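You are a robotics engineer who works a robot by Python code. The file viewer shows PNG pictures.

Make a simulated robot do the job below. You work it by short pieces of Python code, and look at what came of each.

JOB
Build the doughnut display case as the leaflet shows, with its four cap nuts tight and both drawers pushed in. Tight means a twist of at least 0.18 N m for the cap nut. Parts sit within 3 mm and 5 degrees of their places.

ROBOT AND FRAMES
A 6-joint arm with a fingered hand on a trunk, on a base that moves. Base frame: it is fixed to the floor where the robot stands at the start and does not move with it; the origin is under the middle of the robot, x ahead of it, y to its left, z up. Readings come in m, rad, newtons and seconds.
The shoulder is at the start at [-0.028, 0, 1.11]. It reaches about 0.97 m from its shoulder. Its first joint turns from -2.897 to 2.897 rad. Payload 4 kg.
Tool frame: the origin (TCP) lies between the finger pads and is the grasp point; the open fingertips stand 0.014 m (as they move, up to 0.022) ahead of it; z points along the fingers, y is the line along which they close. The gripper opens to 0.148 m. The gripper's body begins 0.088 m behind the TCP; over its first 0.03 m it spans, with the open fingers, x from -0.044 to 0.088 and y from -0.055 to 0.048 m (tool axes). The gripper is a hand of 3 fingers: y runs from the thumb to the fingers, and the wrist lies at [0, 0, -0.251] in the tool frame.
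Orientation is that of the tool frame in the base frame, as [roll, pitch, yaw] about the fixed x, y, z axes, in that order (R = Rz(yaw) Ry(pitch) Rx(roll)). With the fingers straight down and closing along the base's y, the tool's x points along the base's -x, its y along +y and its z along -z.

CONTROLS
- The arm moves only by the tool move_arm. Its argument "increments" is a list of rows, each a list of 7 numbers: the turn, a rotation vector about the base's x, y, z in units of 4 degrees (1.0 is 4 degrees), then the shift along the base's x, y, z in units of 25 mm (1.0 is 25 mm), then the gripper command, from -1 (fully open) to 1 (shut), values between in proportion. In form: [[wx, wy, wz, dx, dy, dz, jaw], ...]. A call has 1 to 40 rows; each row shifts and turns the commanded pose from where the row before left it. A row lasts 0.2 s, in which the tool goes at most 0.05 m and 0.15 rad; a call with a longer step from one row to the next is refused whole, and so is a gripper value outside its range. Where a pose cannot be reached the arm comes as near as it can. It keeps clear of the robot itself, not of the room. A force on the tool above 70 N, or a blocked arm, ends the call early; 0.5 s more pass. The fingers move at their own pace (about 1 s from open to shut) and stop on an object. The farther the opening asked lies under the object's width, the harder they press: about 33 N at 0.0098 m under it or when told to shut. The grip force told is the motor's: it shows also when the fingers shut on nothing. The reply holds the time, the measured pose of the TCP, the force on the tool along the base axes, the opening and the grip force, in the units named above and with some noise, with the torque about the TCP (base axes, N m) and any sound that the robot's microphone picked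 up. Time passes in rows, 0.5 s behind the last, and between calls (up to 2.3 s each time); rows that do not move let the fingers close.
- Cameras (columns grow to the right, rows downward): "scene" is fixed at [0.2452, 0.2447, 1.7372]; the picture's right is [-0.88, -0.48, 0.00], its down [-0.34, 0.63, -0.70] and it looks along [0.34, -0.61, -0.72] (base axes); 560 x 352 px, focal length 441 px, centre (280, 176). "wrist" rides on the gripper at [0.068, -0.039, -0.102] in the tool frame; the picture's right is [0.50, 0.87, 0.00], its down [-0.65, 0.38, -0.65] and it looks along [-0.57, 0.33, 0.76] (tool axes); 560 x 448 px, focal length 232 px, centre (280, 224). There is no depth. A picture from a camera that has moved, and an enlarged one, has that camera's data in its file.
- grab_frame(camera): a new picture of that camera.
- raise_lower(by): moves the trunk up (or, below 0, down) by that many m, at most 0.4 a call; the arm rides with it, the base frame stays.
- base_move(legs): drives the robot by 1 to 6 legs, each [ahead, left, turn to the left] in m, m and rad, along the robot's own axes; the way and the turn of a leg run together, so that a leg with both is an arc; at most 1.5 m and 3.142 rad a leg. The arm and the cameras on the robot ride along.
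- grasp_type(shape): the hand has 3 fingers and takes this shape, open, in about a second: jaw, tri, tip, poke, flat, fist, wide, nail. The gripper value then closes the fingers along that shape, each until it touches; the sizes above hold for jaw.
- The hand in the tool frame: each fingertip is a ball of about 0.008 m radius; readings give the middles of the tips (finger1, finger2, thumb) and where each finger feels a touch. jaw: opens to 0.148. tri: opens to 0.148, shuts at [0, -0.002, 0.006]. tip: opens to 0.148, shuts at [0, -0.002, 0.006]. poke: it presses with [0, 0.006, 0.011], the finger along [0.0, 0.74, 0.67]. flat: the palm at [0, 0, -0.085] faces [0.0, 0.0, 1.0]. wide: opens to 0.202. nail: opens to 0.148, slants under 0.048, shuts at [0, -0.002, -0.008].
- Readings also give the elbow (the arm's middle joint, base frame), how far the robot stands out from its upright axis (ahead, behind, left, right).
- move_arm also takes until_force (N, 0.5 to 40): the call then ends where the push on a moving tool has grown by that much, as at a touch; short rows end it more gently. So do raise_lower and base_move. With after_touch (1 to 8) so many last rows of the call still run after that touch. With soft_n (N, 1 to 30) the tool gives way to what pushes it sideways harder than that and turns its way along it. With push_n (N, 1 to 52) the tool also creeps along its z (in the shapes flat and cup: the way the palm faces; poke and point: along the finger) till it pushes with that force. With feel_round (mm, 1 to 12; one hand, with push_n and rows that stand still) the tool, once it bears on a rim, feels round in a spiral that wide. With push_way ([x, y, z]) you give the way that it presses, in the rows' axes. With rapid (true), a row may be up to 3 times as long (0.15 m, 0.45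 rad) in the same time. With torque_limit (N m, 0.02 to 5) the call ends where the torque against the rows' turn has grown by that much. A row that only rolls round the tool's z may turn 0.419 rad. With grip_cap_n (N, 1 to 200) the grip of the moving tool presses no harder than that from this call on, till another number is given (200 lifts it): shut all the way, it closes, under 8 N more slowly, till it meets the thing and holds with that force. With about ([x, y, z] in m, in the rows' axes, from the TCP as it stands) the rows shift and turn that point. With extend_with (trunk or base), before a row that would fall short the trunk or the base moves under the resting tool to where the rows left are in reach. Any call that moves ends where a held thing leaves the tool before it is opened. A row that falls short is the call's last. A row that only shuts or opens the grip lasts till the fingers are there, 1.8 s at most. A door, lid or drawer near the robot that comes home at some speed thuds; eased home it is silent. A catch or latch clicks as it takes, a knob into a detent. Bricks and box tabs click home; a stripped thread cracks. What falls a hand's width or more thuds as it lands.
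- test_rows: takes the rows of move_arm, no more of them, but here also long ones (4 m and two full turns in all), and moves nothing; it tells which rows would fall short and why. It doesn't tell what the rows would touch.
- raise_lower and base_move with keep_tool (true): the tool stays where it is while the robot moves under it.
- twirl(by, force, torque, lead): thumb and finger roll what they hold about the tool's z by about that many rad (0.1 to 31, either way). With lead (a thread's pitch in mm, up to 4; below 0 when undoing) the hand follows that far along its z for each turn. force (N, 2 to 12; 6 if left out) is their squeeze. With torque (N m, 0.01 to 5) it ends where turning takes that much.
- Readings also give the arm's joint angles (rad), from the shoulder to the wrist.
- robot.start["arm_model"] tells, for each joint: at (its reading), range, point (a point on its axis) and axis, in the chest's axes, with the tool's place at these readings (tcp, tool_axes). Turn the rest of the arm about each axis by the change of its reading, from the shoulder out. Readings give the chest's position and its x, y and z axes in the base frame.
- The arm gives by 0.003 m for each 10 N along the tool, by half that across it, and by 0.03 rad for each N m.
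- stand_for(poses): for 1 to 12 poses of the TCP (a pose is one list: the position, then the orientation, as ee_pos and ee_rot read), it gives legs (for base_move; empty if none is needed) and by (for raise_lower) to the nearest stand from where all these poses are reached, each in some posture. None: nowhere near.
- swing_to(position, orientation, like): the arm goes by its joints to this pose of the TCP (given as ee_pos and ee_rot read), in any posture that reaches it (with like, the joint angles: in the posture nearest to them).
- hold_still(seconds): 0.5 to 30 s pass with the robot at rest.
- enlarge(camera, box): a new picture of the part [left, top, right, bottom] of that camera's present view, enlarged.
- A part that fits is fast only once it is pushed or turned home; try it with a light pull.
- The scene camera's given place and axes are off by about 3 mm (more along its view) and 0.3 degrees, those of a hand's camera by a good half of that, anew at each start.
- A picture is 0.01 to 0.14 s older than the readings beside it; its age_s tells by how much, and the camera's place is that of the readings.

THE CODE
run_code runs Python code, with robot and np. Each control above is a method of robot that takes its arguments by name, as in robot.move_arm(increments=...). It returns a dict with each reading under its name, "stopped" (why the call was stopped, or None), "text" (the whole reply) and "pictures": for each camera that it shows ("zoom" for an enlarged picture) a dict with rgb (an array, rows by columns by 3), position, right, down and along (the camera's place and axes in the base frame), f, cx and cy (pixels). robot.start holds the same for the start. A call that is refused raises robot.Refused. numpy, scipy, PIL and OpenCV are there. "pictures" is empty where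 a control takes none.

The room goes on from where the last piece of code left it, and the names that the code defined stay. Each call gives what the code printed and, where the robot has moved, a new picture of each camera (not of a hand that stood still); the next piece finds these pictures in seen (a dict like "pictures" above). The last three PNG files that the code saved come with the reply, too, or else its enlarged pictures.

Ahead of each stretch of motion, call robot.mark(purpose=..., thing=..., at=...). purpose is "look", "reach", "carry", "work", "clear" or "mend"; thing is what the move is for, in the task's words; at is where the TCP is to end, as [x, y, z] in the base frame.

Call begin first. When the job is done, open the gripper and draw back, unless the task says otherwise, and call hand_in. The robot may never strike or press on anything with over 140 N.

Request:
begin()

```text
The code runs in /workdir/runs/start0.
clock: 0.0
ee_pos: [0.1318, -0.403, 1.0955]
ee_rot: [-3.141, 0.0, 3.141]
ft_force: [0.2, 0.3, -0.2]
ft_torque: [-0.01, 0.05, -0.02]
finger_gap: 0.1482
gripper_force: 0.1
shape: jaw
fingertips: [[0.0716, 0.0403, 0.0054], [-0.0713, 0.0408, 0.0057], [0.0006, -0.0821, 0.0063]]
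joint angles: [1.272, 0.143, 0.0, 1.854, 0.157, 1.107, -2.909]
elbow: [0.0498, -0.0867, 1.4655]
trunk travel left (down, up): [-0.261, 0.056]
robot x, y, heading: [-0.0037, -0.0026, 0.002]
stands out: [0.26, 0.287, 0.364, 0.493]
chest position: [-0.0567, -0.0004, 1.115]
chest axes: [[0.9893, 0.0, -0.1456], [0.0, 1.0, 0.0], [0.1456, 0.0, 0.9893]]
at 0 s; pictures: scene, wrist
```

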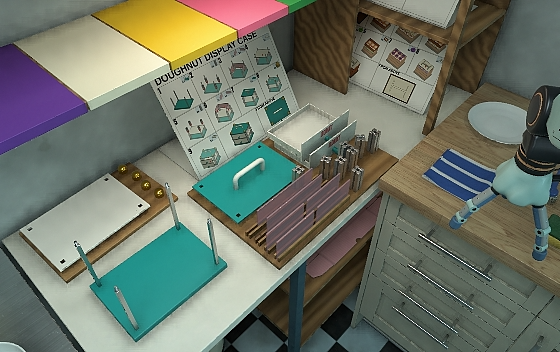

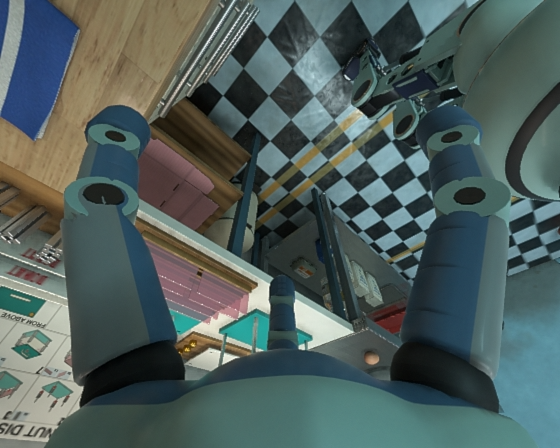

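```python
print(robot.start.keys())
for k,v in robot.start.items():
    if k not in ('pictures','text'): print(k,v)
from PIL import Image
def save(p,name,scale=1):
    im=Image.fromarray(p['rgb'].astype(np.uint8))
    if scale!=1: im=im.resize((int(im.width*scale),int(im.height*scale)),Image.LANCZOS)
    im.save(name)
r=robot.enlarge(camera='scene',box=[145,20,305,180])
print(r['text'])
z=r['pictures']['zoom']; print({k:v for k,v in z.items() if k!='rgb'}, z['rgb'].shape)
save(z,'a.png',2)
r=robot.enlarge(camera='scene',box=[180,90,400,280]); save(r['pictures']['zoom'],'b.png',2)
r=robot.enlarge(camera='scene',box=[10,150,240,350]); save(r['pictures']['zoom'],'c.png',2)
```

```text
dict_keys(['stopped', 'text', 'clock', 'ee_pos', 'ee_rot', 'ft_force', 'ft_torque', 'finger_gap', 'gripper_force', 'shape', 'fingertips', 'joint angles', 'elbow', 'trunk travel left (down, up)', 'robot x, y, heading', 'stands out', 'chest position', 'chest axes', 'pictures', 'arm_model'])
stopped None
clock 0.0
ee_pos [0.1318, -0.403, 1.0955]
ee_rot [-3.141, 0.0, 3.141]
ft_force [0.2, 0.3, -0.2]
ft_torque [-0.01, 0.05, -0.02]
finger_gap 0.1482
gripper_force 0.1
shape jaw
fingertips [[0.0716, 0.0403, 0.0054], [-0.0713, 0.0408, 0.0057], [0.0006, -0.0821, 0.0063]]
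joint angles [1.272, 0.143, 0.0, 1.854, 0.157, 1.107, -2.909]
elbow [0.0498, -0.0867, 1.4655]
trunk travel left (down, up) [-0.261, 0.056]
robot x, y, heading [-0.0037, -0.0026, 0.002]
stands out [0.26, 0.287, 0.364, 0.493]
chest position [-0.0567, -0.0004, 1.115]
chest axes [[0.9893, 0.0, -0.1456], [0.0, 1.0, 0.0], [0.1456, 0.0, 0.9893]]
arm_model {'at': [1.27147, 0.14259, 0.0, 1.85389, 0.15673, 1.10654, -2.91016], 'range': [[-2.86234, 2.86234], [-1.46608, 2.05949], [0.0, 0.0], [0.03491, 2.56563], [-2.86234, 2.86234], [-2.00713, 2.00713], [-3.00197, 3.00197]], 'point': [[0.03, 0.0, -0.1675], [0.03, 0.0, 0.0], [0.0347, -0.0153, 0.1112], [0.0568, -0.0868, 0.3652], [0.0911, -0.198, 0.3542], [0.1542, -0.4026, 0.2571], [0.1644, -0.4026, 0.1879]], 'axis': [[0.0, 0.0, -1.0], [0.9556, 0.2948, 0.0], [0.0, 0.0, 0.0], [0.9556, 0.2948, 0.0], [0.2685, -0.8703, -0.413], [0.9628, 0.2296, 0.1422], [0.1461, 0.0, -0.9893]], 'slides': [False, False, False, False, False, False, False], 'tcp': [0.1908, -0.4026, 0.0091], 'tool_axes': [[-0.9893, -0.0002, -0.1461], [-0.0002, 1.0, -0.0001], [0.1461, 0.0, -0.9893]]}
2.20 times; it has an f, cx and cy of its own
{'position': array([0.2452, 0.2447, 1.7372]), 'right': array([-0.8768, -0.4809,  0.    ]), 'down': array([-0.3445,  0.6282, -0.6976]), 'along': array([ 0.3355, -0.6117, -0.7164]), 'f': 970.9, 'cx': 401.0, 'cy': 343.2, 'age_s': 0.067} (352, 560, 3)
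at 0 s; pictures: a.png, b.png, c.png
```

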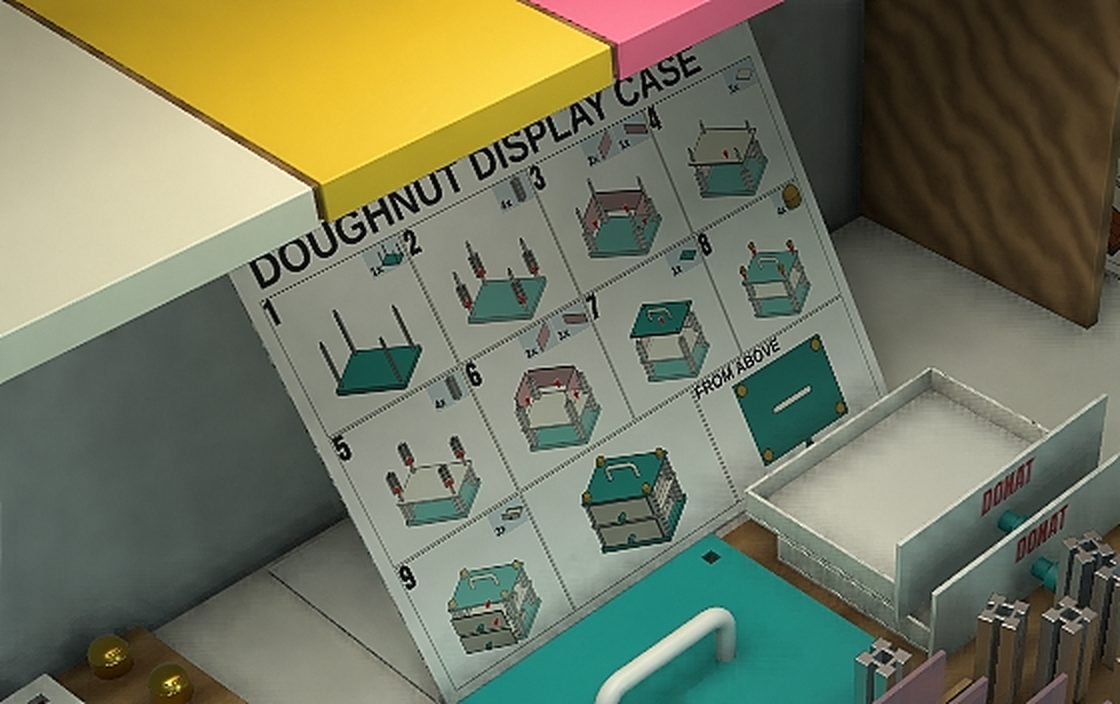

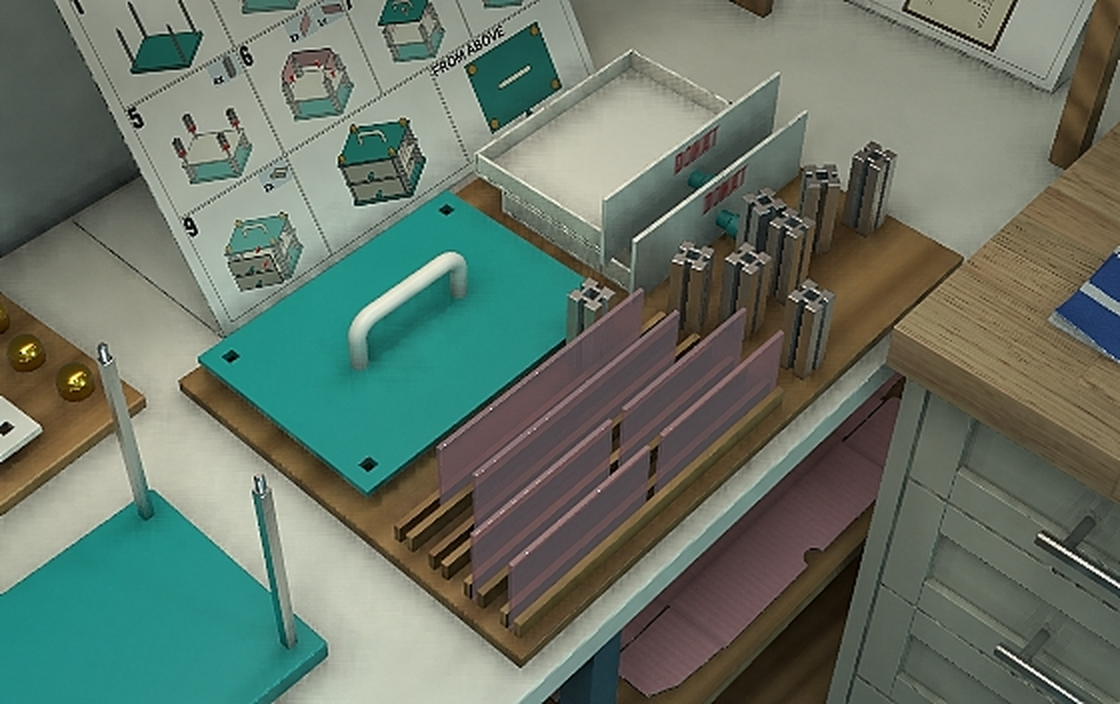

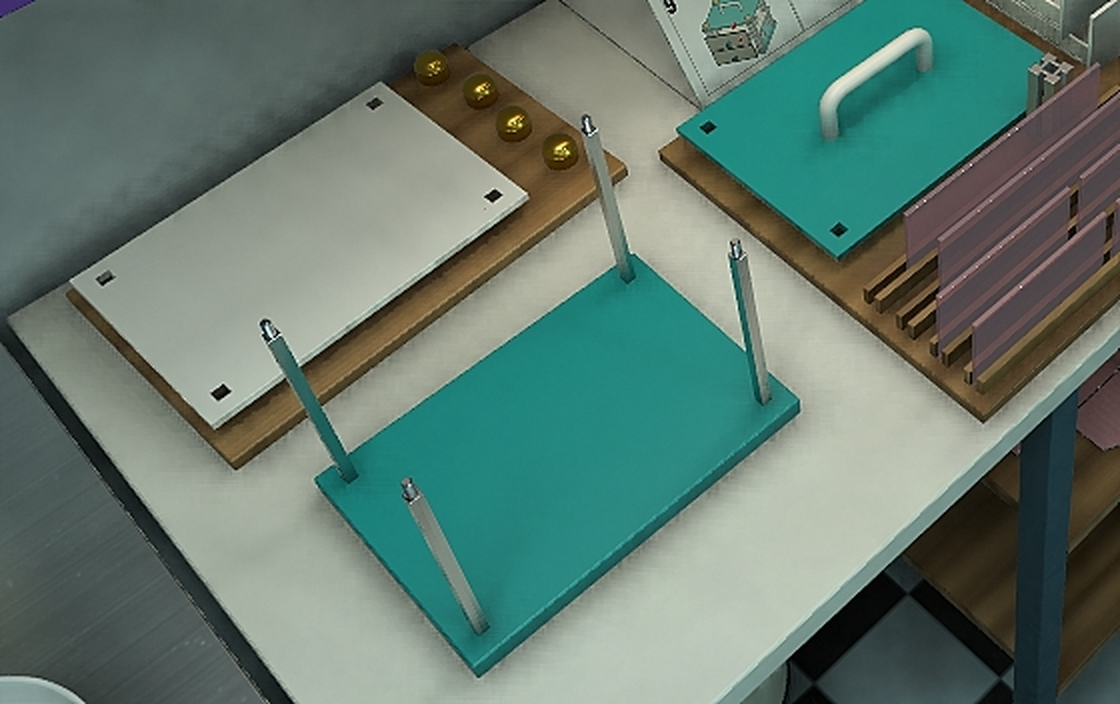

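```python
def zoom(cam,cx,cy,s=6):
    W,H=(560,352) if cam=='scene' else (560,448)
    w,h=W/s,H/s
    r=robot.enlarge(camera=cam,box=[cx-w/2,cy-h/2,cx+w/2,cy+h/2])
    return r['pictures']['zoom']
save(zoom('scene',192,92),'a.png',2.5)
save(zoom('scene',250,65),'b.png',2.5)
save(zoom('scene',205,145),'c.png',2.5)
```

```text
at 0 s; pictures: a.png, b.png, c.png
```

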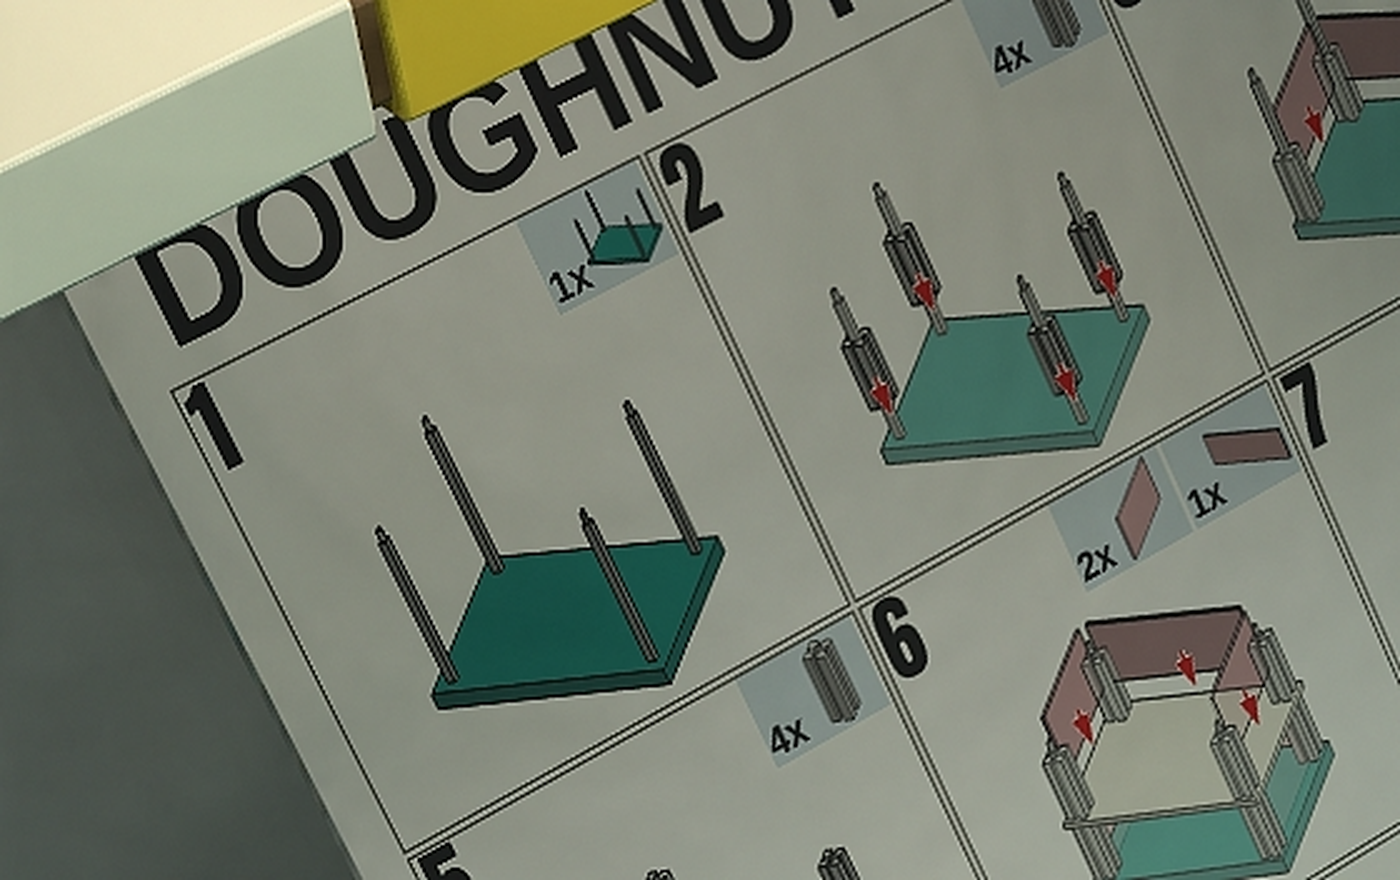

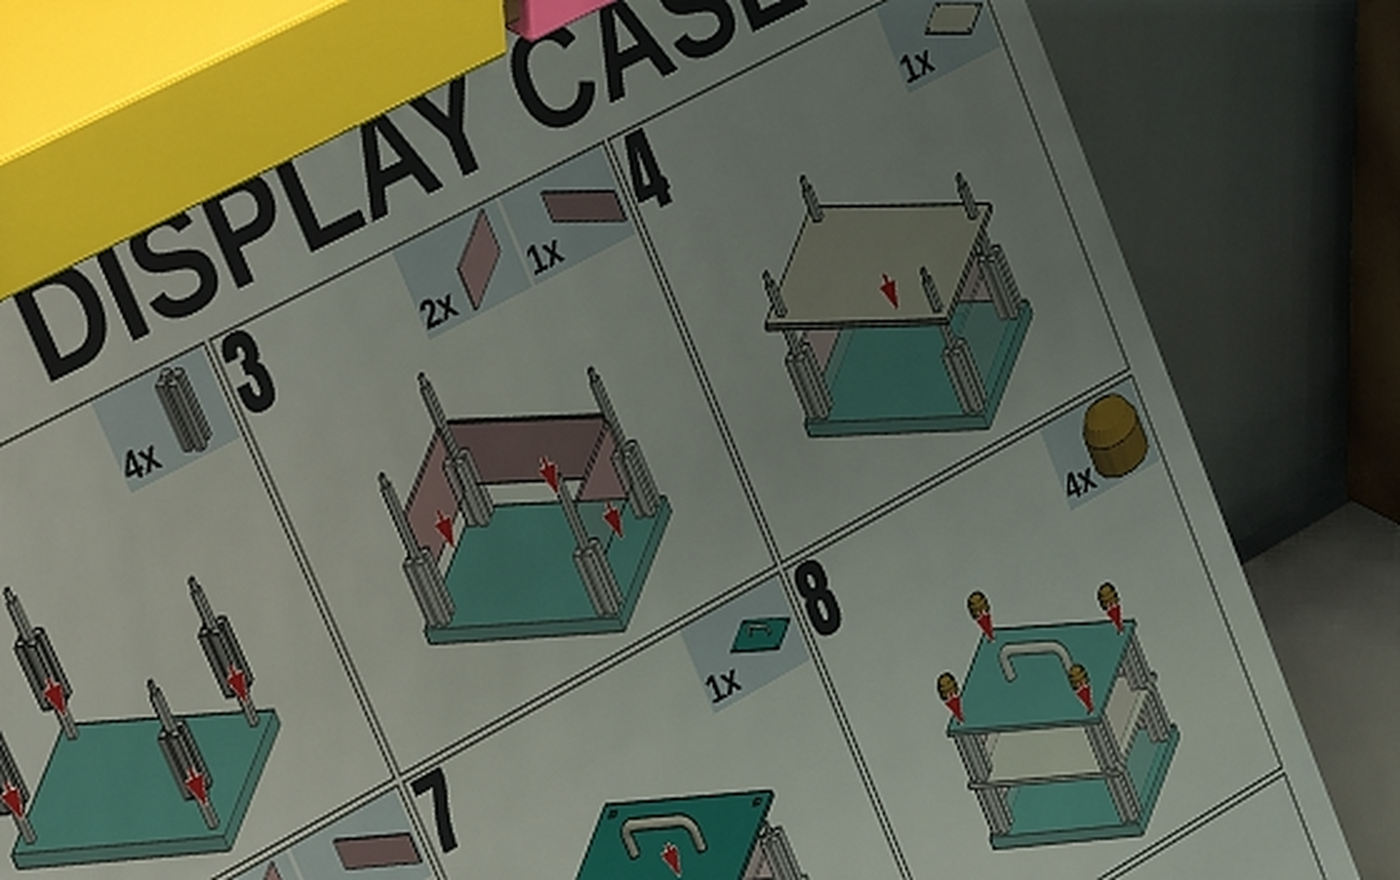

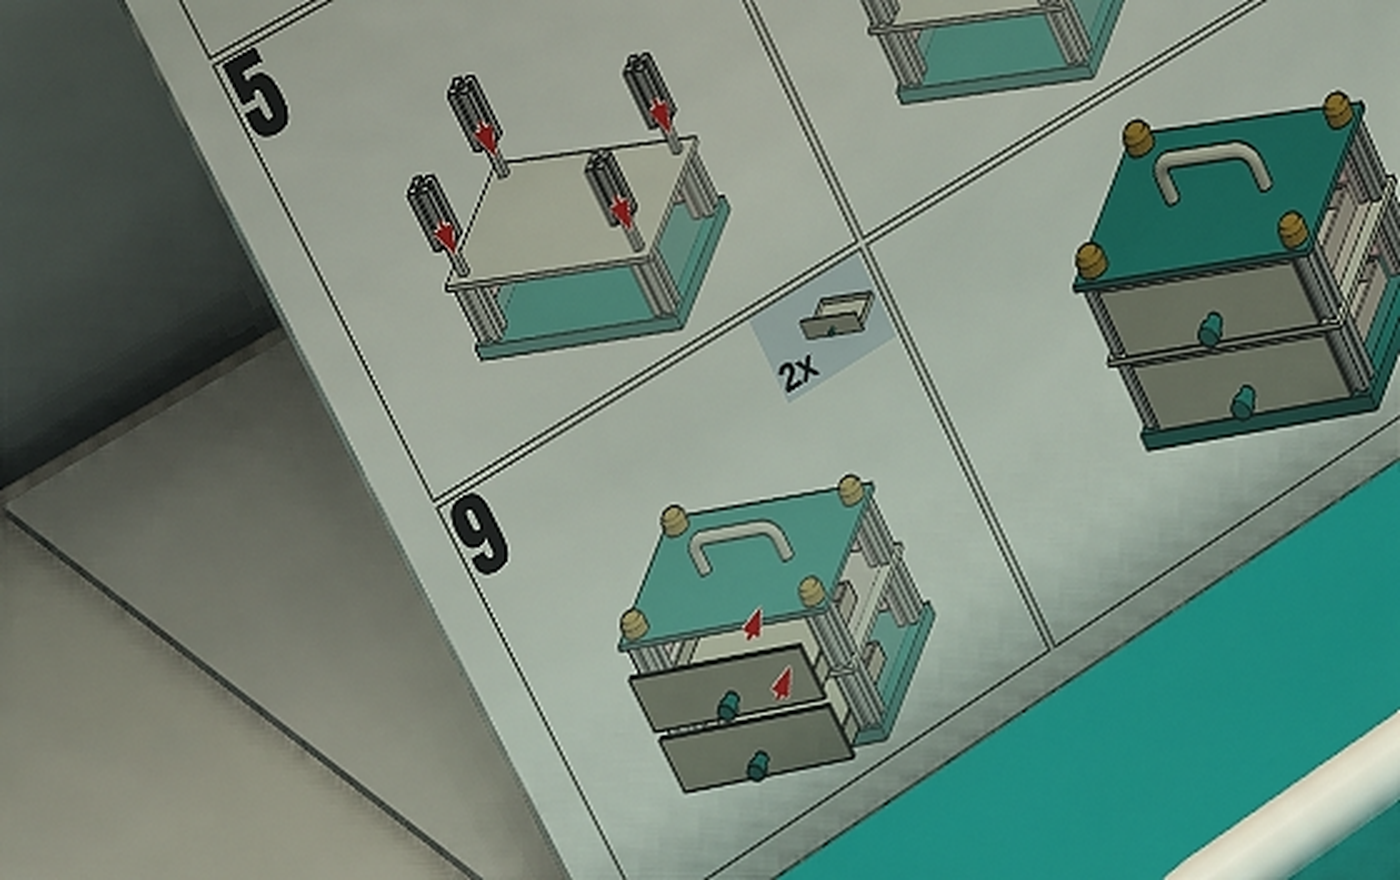

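```python
save(zoom('scene',260,110),'a.png',2.5)
save(zoom('scene',345,165),'b.png',2.5)
save(zoom('scene',310,135),'c.png',2.5)
```

```text
at 0 s; pictures: a.png, b.png, c.png
```

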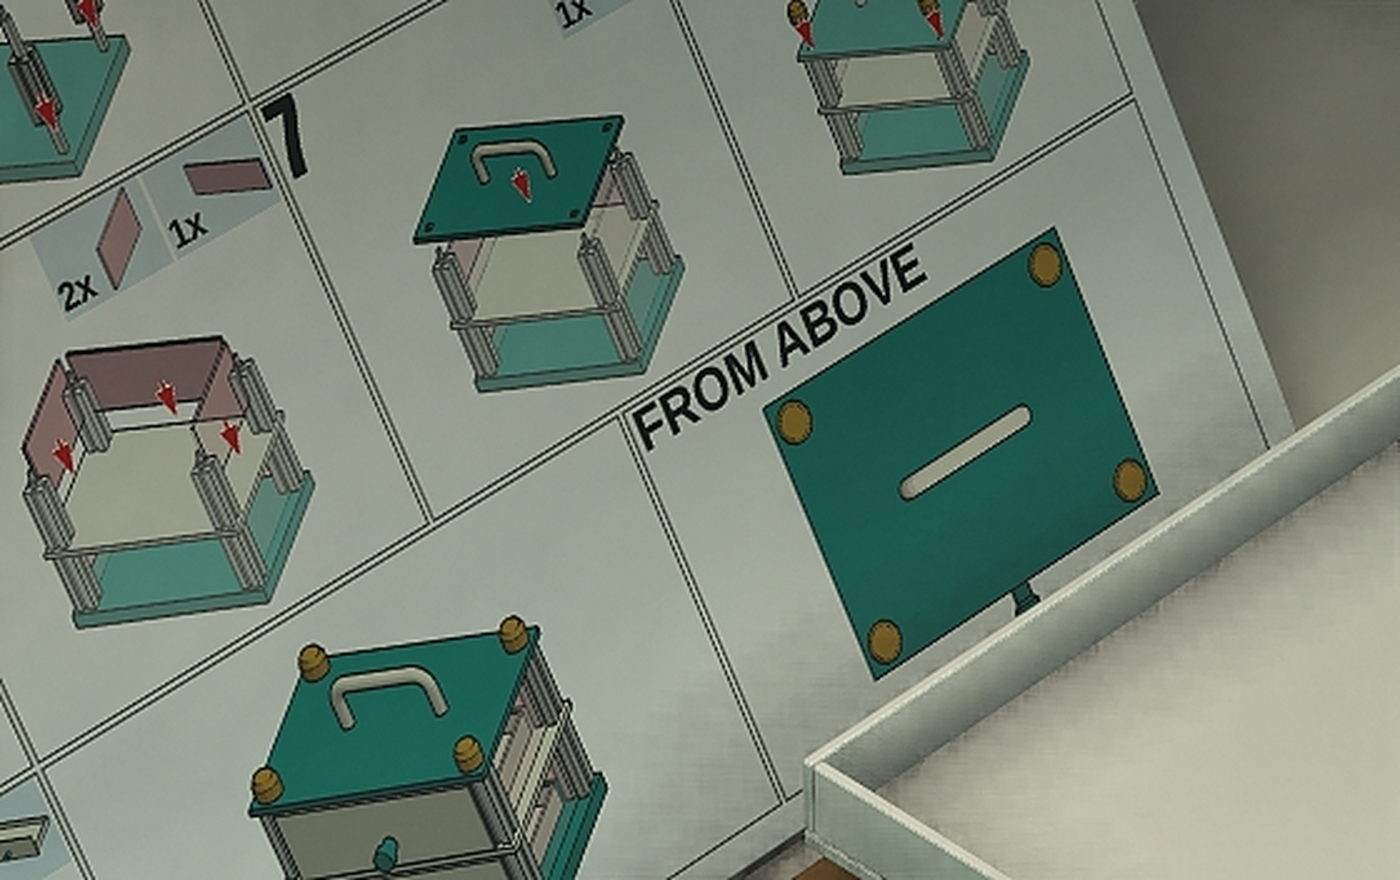

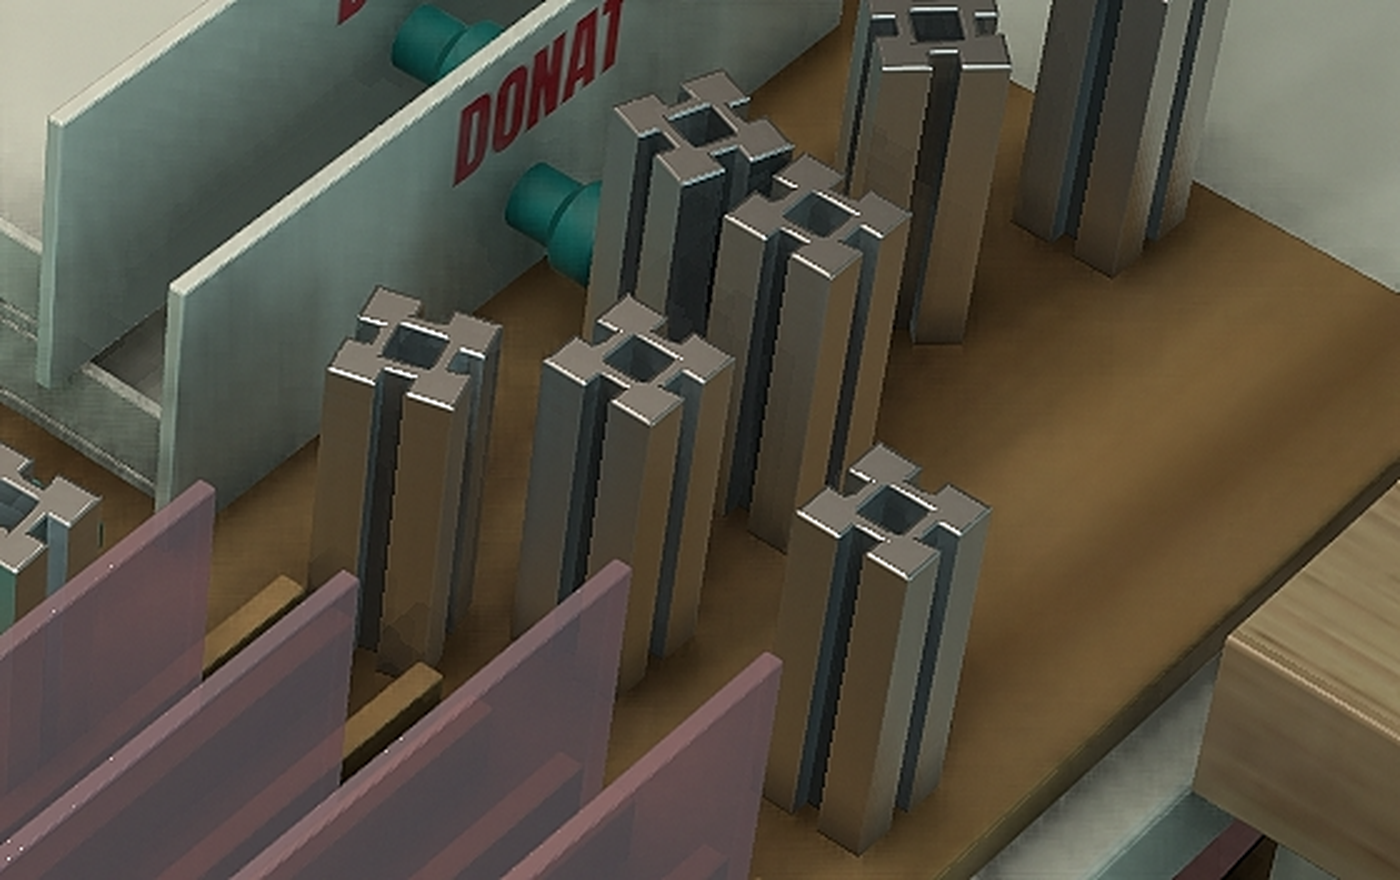

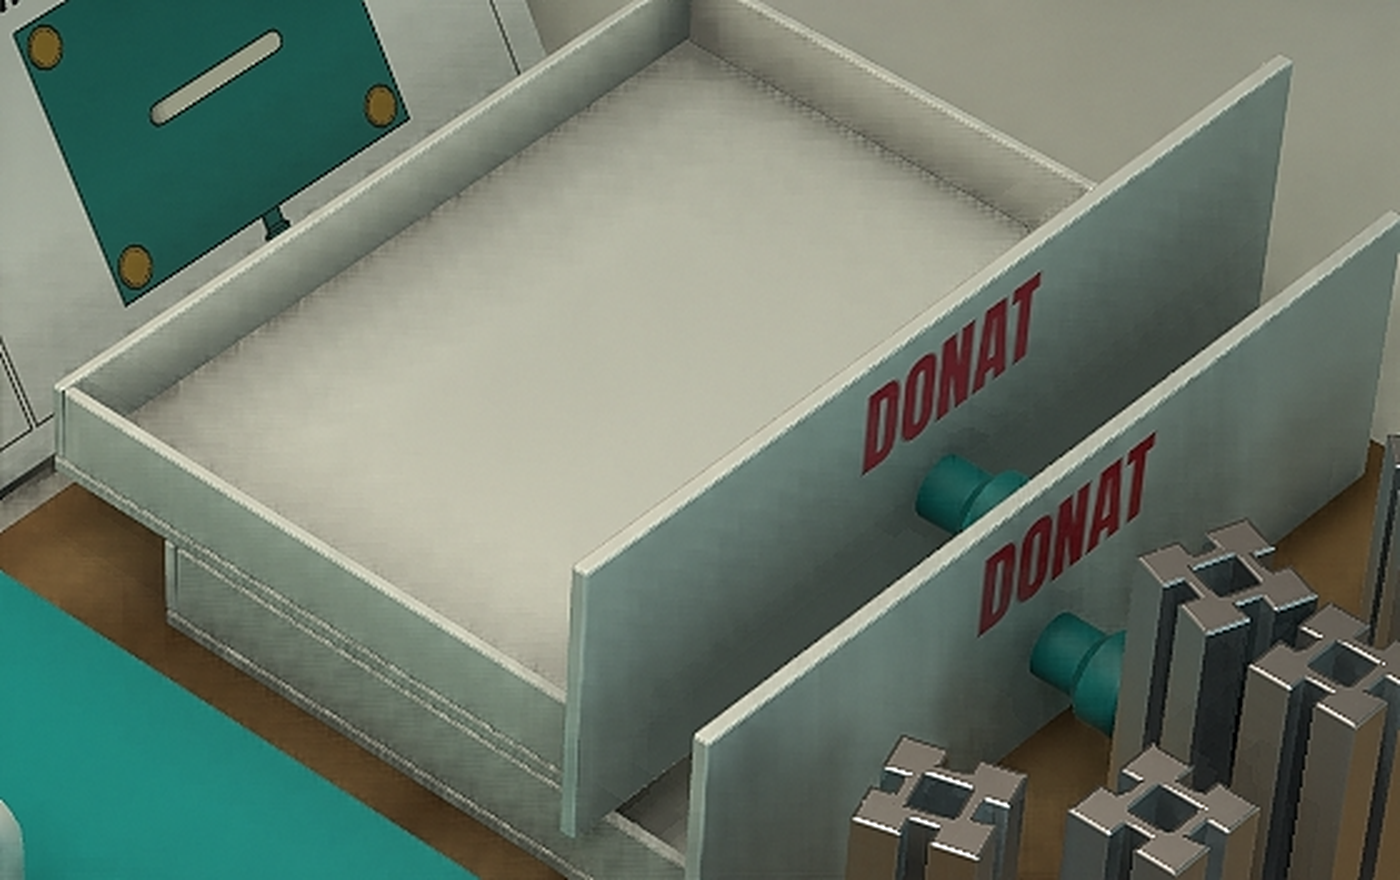

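```python
save(zoom('scene',295,220),'a.png',2.5)
save(zoom('scene',150,195),'b.png',2.5)
save(zoom('scene',110,275),'c.png',2.5)
```

```text
at 0 s; pictures: a.png, b.png, c.png
```

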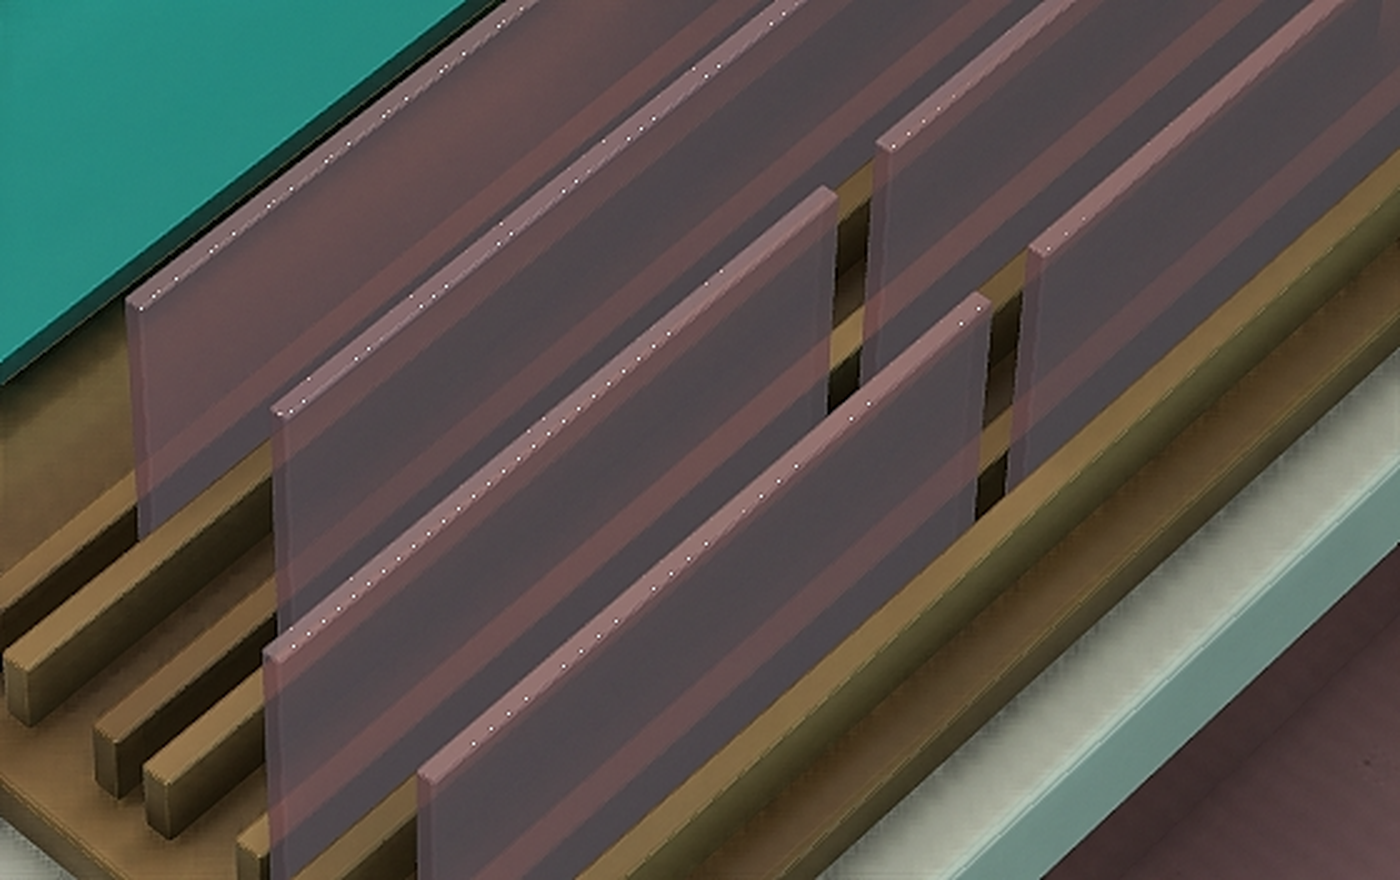

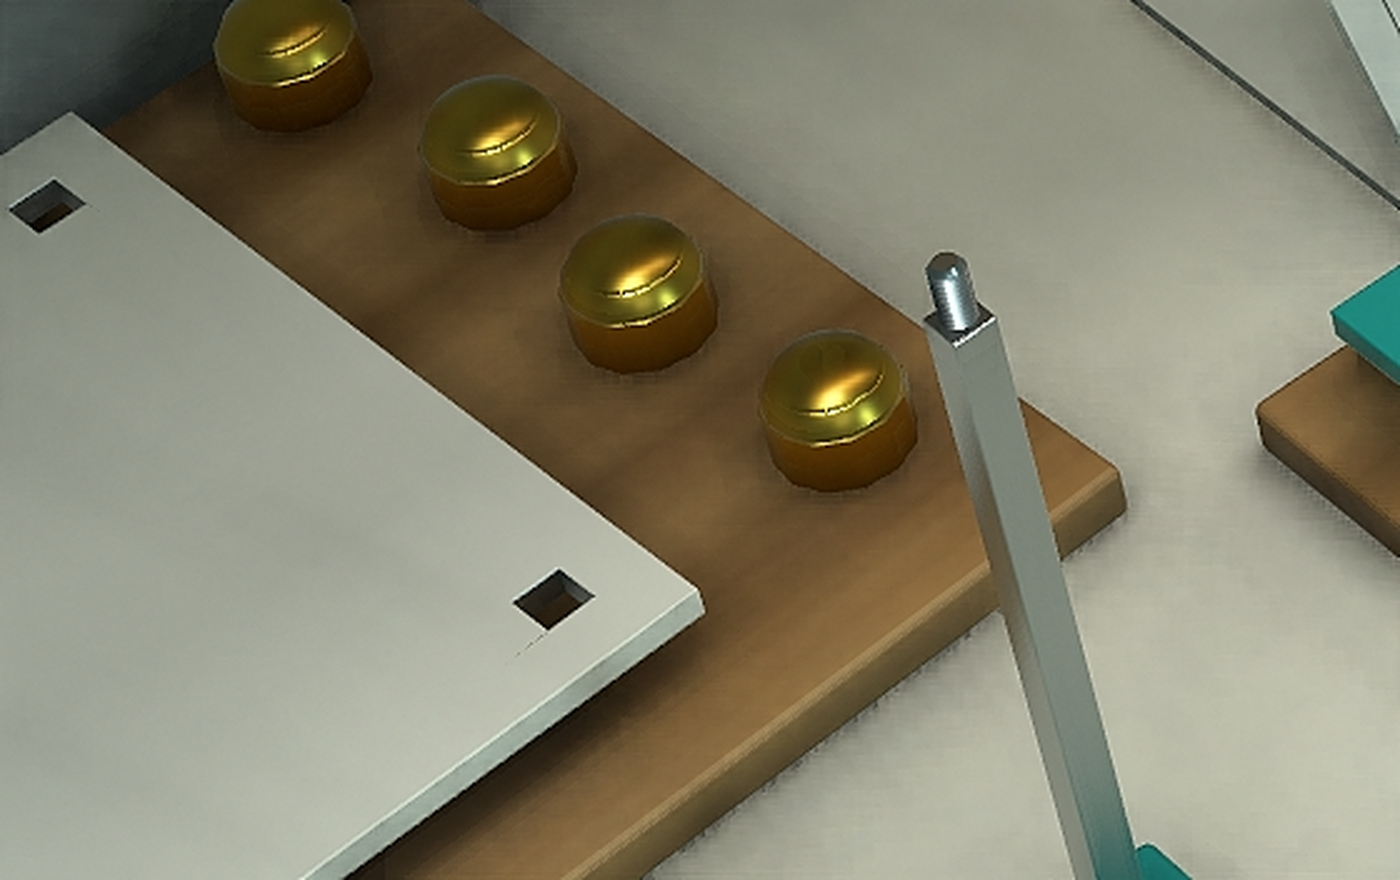

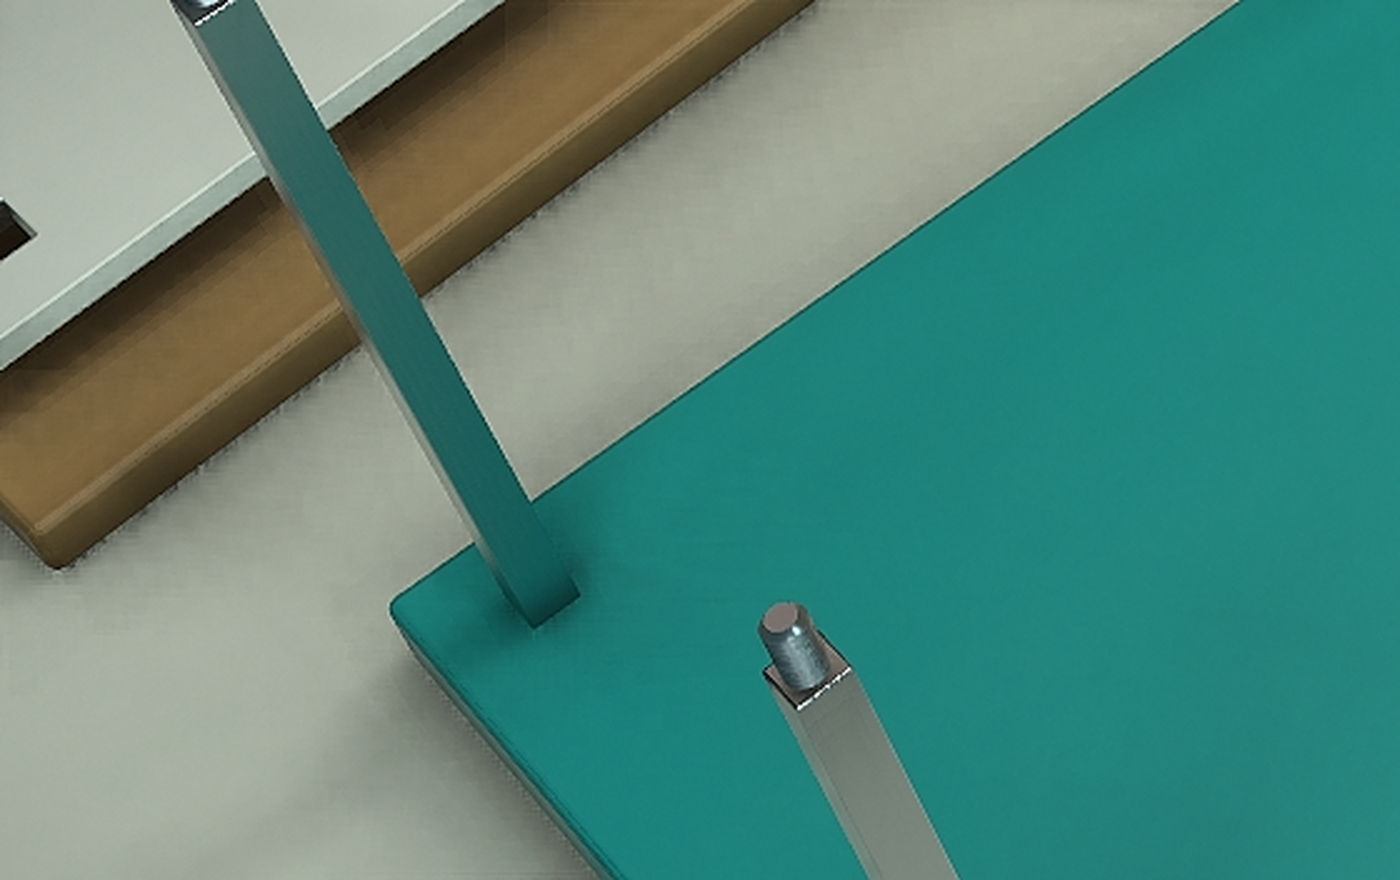

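```python
import cv2
from scipy.spatial.transform import Rotation as Rot
from scipy.optimize import least_squares
def ray(p,u,v):
    d=p['along']+p['right']*(u-p['cx'])/p['f']+p['down']*(v-p['cy'])/p['f']
    return np.array(p['position']),d/np.linalg.norm(d)
def onz(p,u,v,z):
    o,d=ray(p,u,v); return o+d*(z-o[2])/d[2]
def proj(p,X):
    X=np.asarray(X,float)-p['position']
    w=X@p['along']
    return np.stack([p['cx']+p['f']*(X@p['right'])/w,p['cy']+p['f']*(X@p['down'])/w],-1)
def tri(*rs):
    A=np.zeros((3,3));b=np.zeros(3)
    for o,d in rs:
        M=np.eye(3)-np.outer(d,d);A+=M;b+=M@o
    X=np.linalg.solve(A,b)
    return X,[float(np.linalg.norm(np.cross(X-o,d))) for o,d in rs]
np.set_printoptions(precision=4,suppress=True,linewidth=160)
w1=zoom('wrist',262,338,5); save(w1,'a.png',2)
w2=zoom('wrist',195,315,4); save(w2,'b.png',2)
w3=zoom('wrist',50,270,4); save(w3,'c.png',2)
print({k:v for k,v in w1.items() if k!='rgb'})
S0=robot.start['pictures']['scene']; W0=robot.start['pictures']['wrist']
print({k:v for k,v in S0.items() if k!='rgb'})
print({k:v for k,v in W0.items() if k!='rgb'})
```

```text
Traceback (most recent call last):
  File "code5", line 22, in <module>
    w3=zoom('wrist',50,270,4); save(w3,'c.png',2)
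  File "code2", line 4, in zoom
    r=robot.enlarge(camera=cam,box=[cx-w/2,cy-h/2,cx+w/2,cy+h/2])
Refused: -20.0 is not a number from 0 to 560
at 0 s; pictures: a.png, b.png
```

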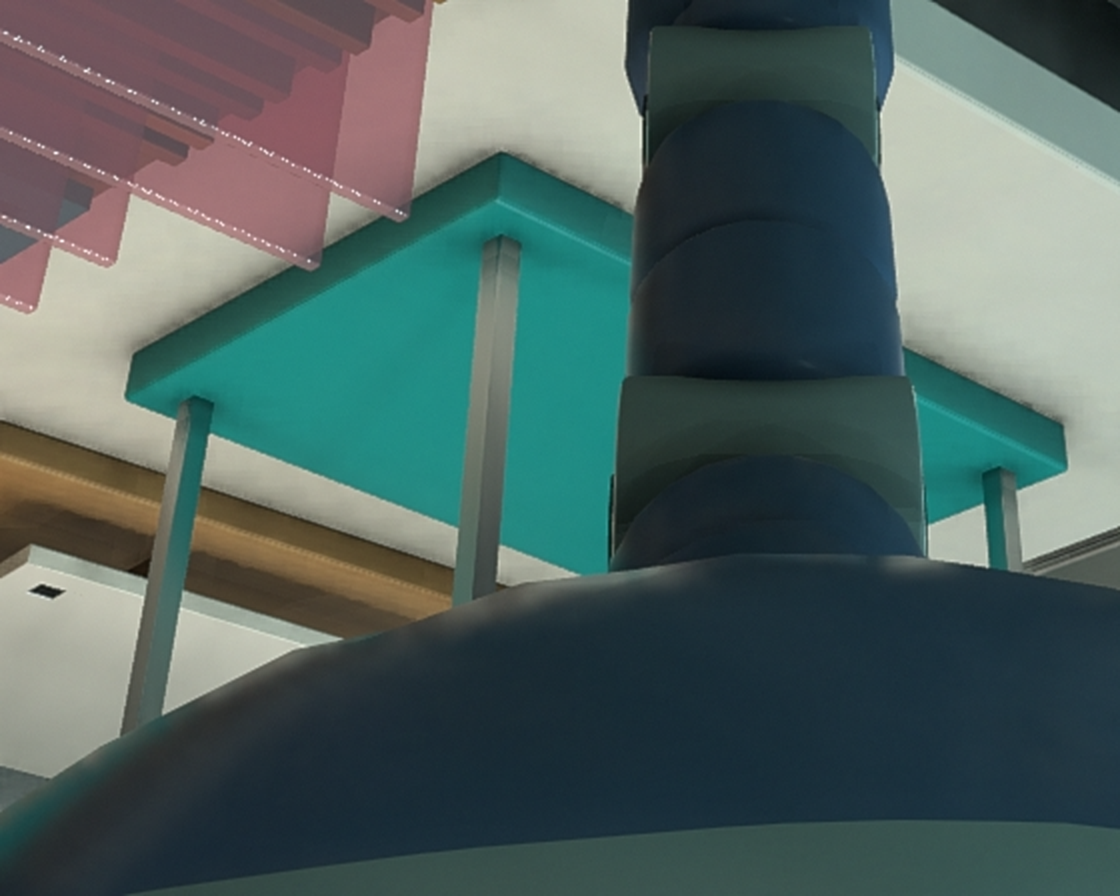

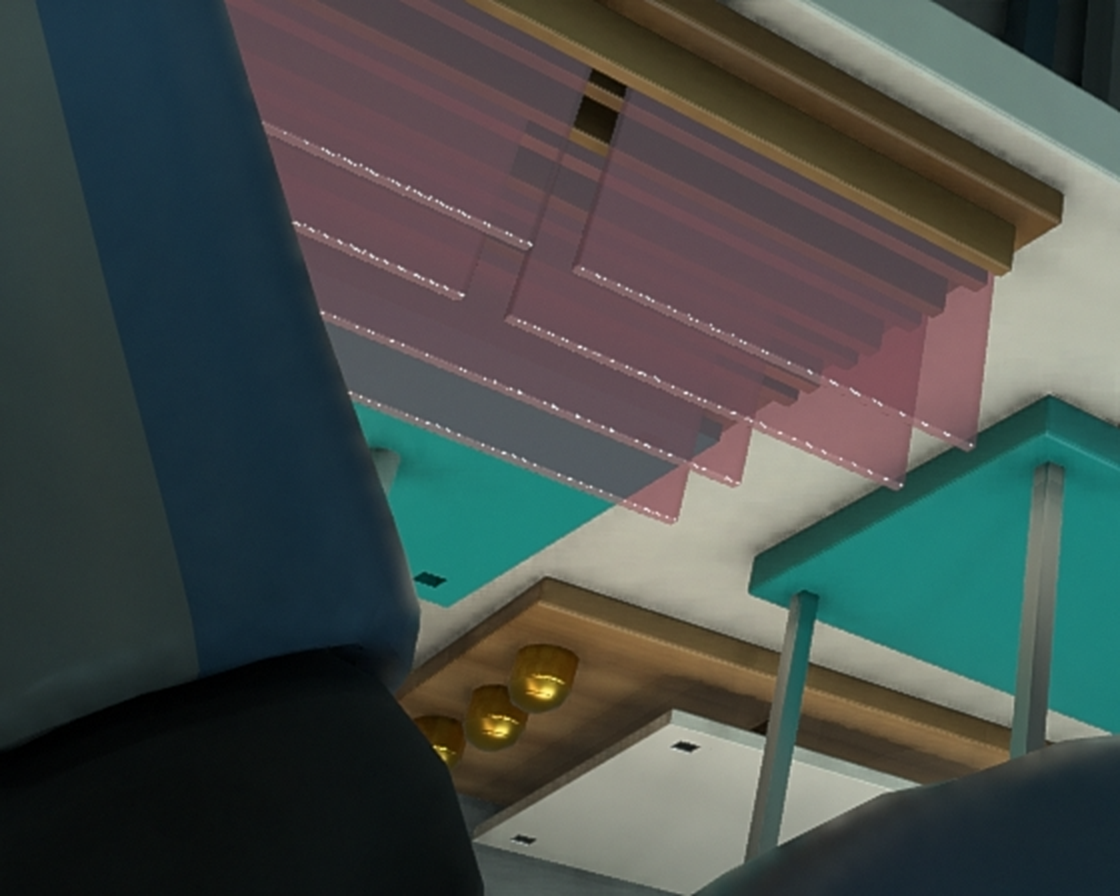

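```python
def zoom(cam,cx,cy,s=6):
    W,H=(560,352) if cam=='scene' else (560,448)
    w,h=W/s,H/s
    cx=min(max(cx,w/2),W-w/2); cy=min(max(cy,h/2),H-h/2)
    r=robot.enlarge(camera=cam,box=[max(cx-w/2,0),max(cy-h/2,0),min(cx+w/2,W),min(cy+h/2,H)])
    return r['pictures']['zoom']
def sc(p,s):
    q=dict(p); im=Image.fromarray(p['rgb'].astype(np.uint8))
    q['rgb']=np.array(im.resize((int(im.width*s),int(im.height*s)),Image.LANCZOS))
    q['f']=p['f']*s;q['cx']=p['cx']*s;q['cy']=p['cy']*s
    return q
def show(p,name,s=2):
    q=sc(p,s); Image.fromarray(q['rgb']).save(name); return q
W1=sc(w1,2);W2=sc(w2,2)
SA=show(zoom('scene',195,235,5),'a.png',2.5)
SB=show(zoom('scene',125,305,5),'b.png',2.5)
SC=show(zoom('scene',70,235,5),'c.png',2.5)
S0=robot.start['pictures']['scene']; W0=robot.start['pictures']['wrist']
print({k:v for k,v in S0.items() if k!='rgb'})
print({k:v for k,v in W0.items() if k!='rgb'})
print({k:v for k,v in SA.items() if k!='rgb'})
```

```text
{'position': array([0.2452, 0.2447, 1.7372]), 'right': array([-0.8768, -0.4809,  0.    ]), 'down': array([-0.3445,  0.6282, -0.6976]), 'along': array([ 0.3355, -0.6117, -0.7164]), 'f': 441.3, 'cx': 280.0, 'cy': 176.0, 'age_s': 0.067}
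{'position': array([ 0.0642, -0.4407,  1.1977]), 'right': array([-0.5003,  0.8658,  0.0007]), 'down': array([0.6555, 0.3782, 0.6537]), 'along': array([ 0.5657,  0.3276, -0.7568]), 'f': 231.5, 'cx': 280.0, 'cy': 224.0, 'age_s': 0.045}
{'position': array([0.2452, 0.2447, 1.7372]), 'right': array([-0.8768, -0.4809,  0.    ]), 'down': array([-0.3445,  0.6282, -0.6976]), 'along': array([ 0.3355, -0.6117, -0.7164]), 'f': 5516.75, 'cx': 1762.5, 'cy': -297.5, 'age_s': 0.067}
at 0 s; pictures: a.png, b.png, c.png
```

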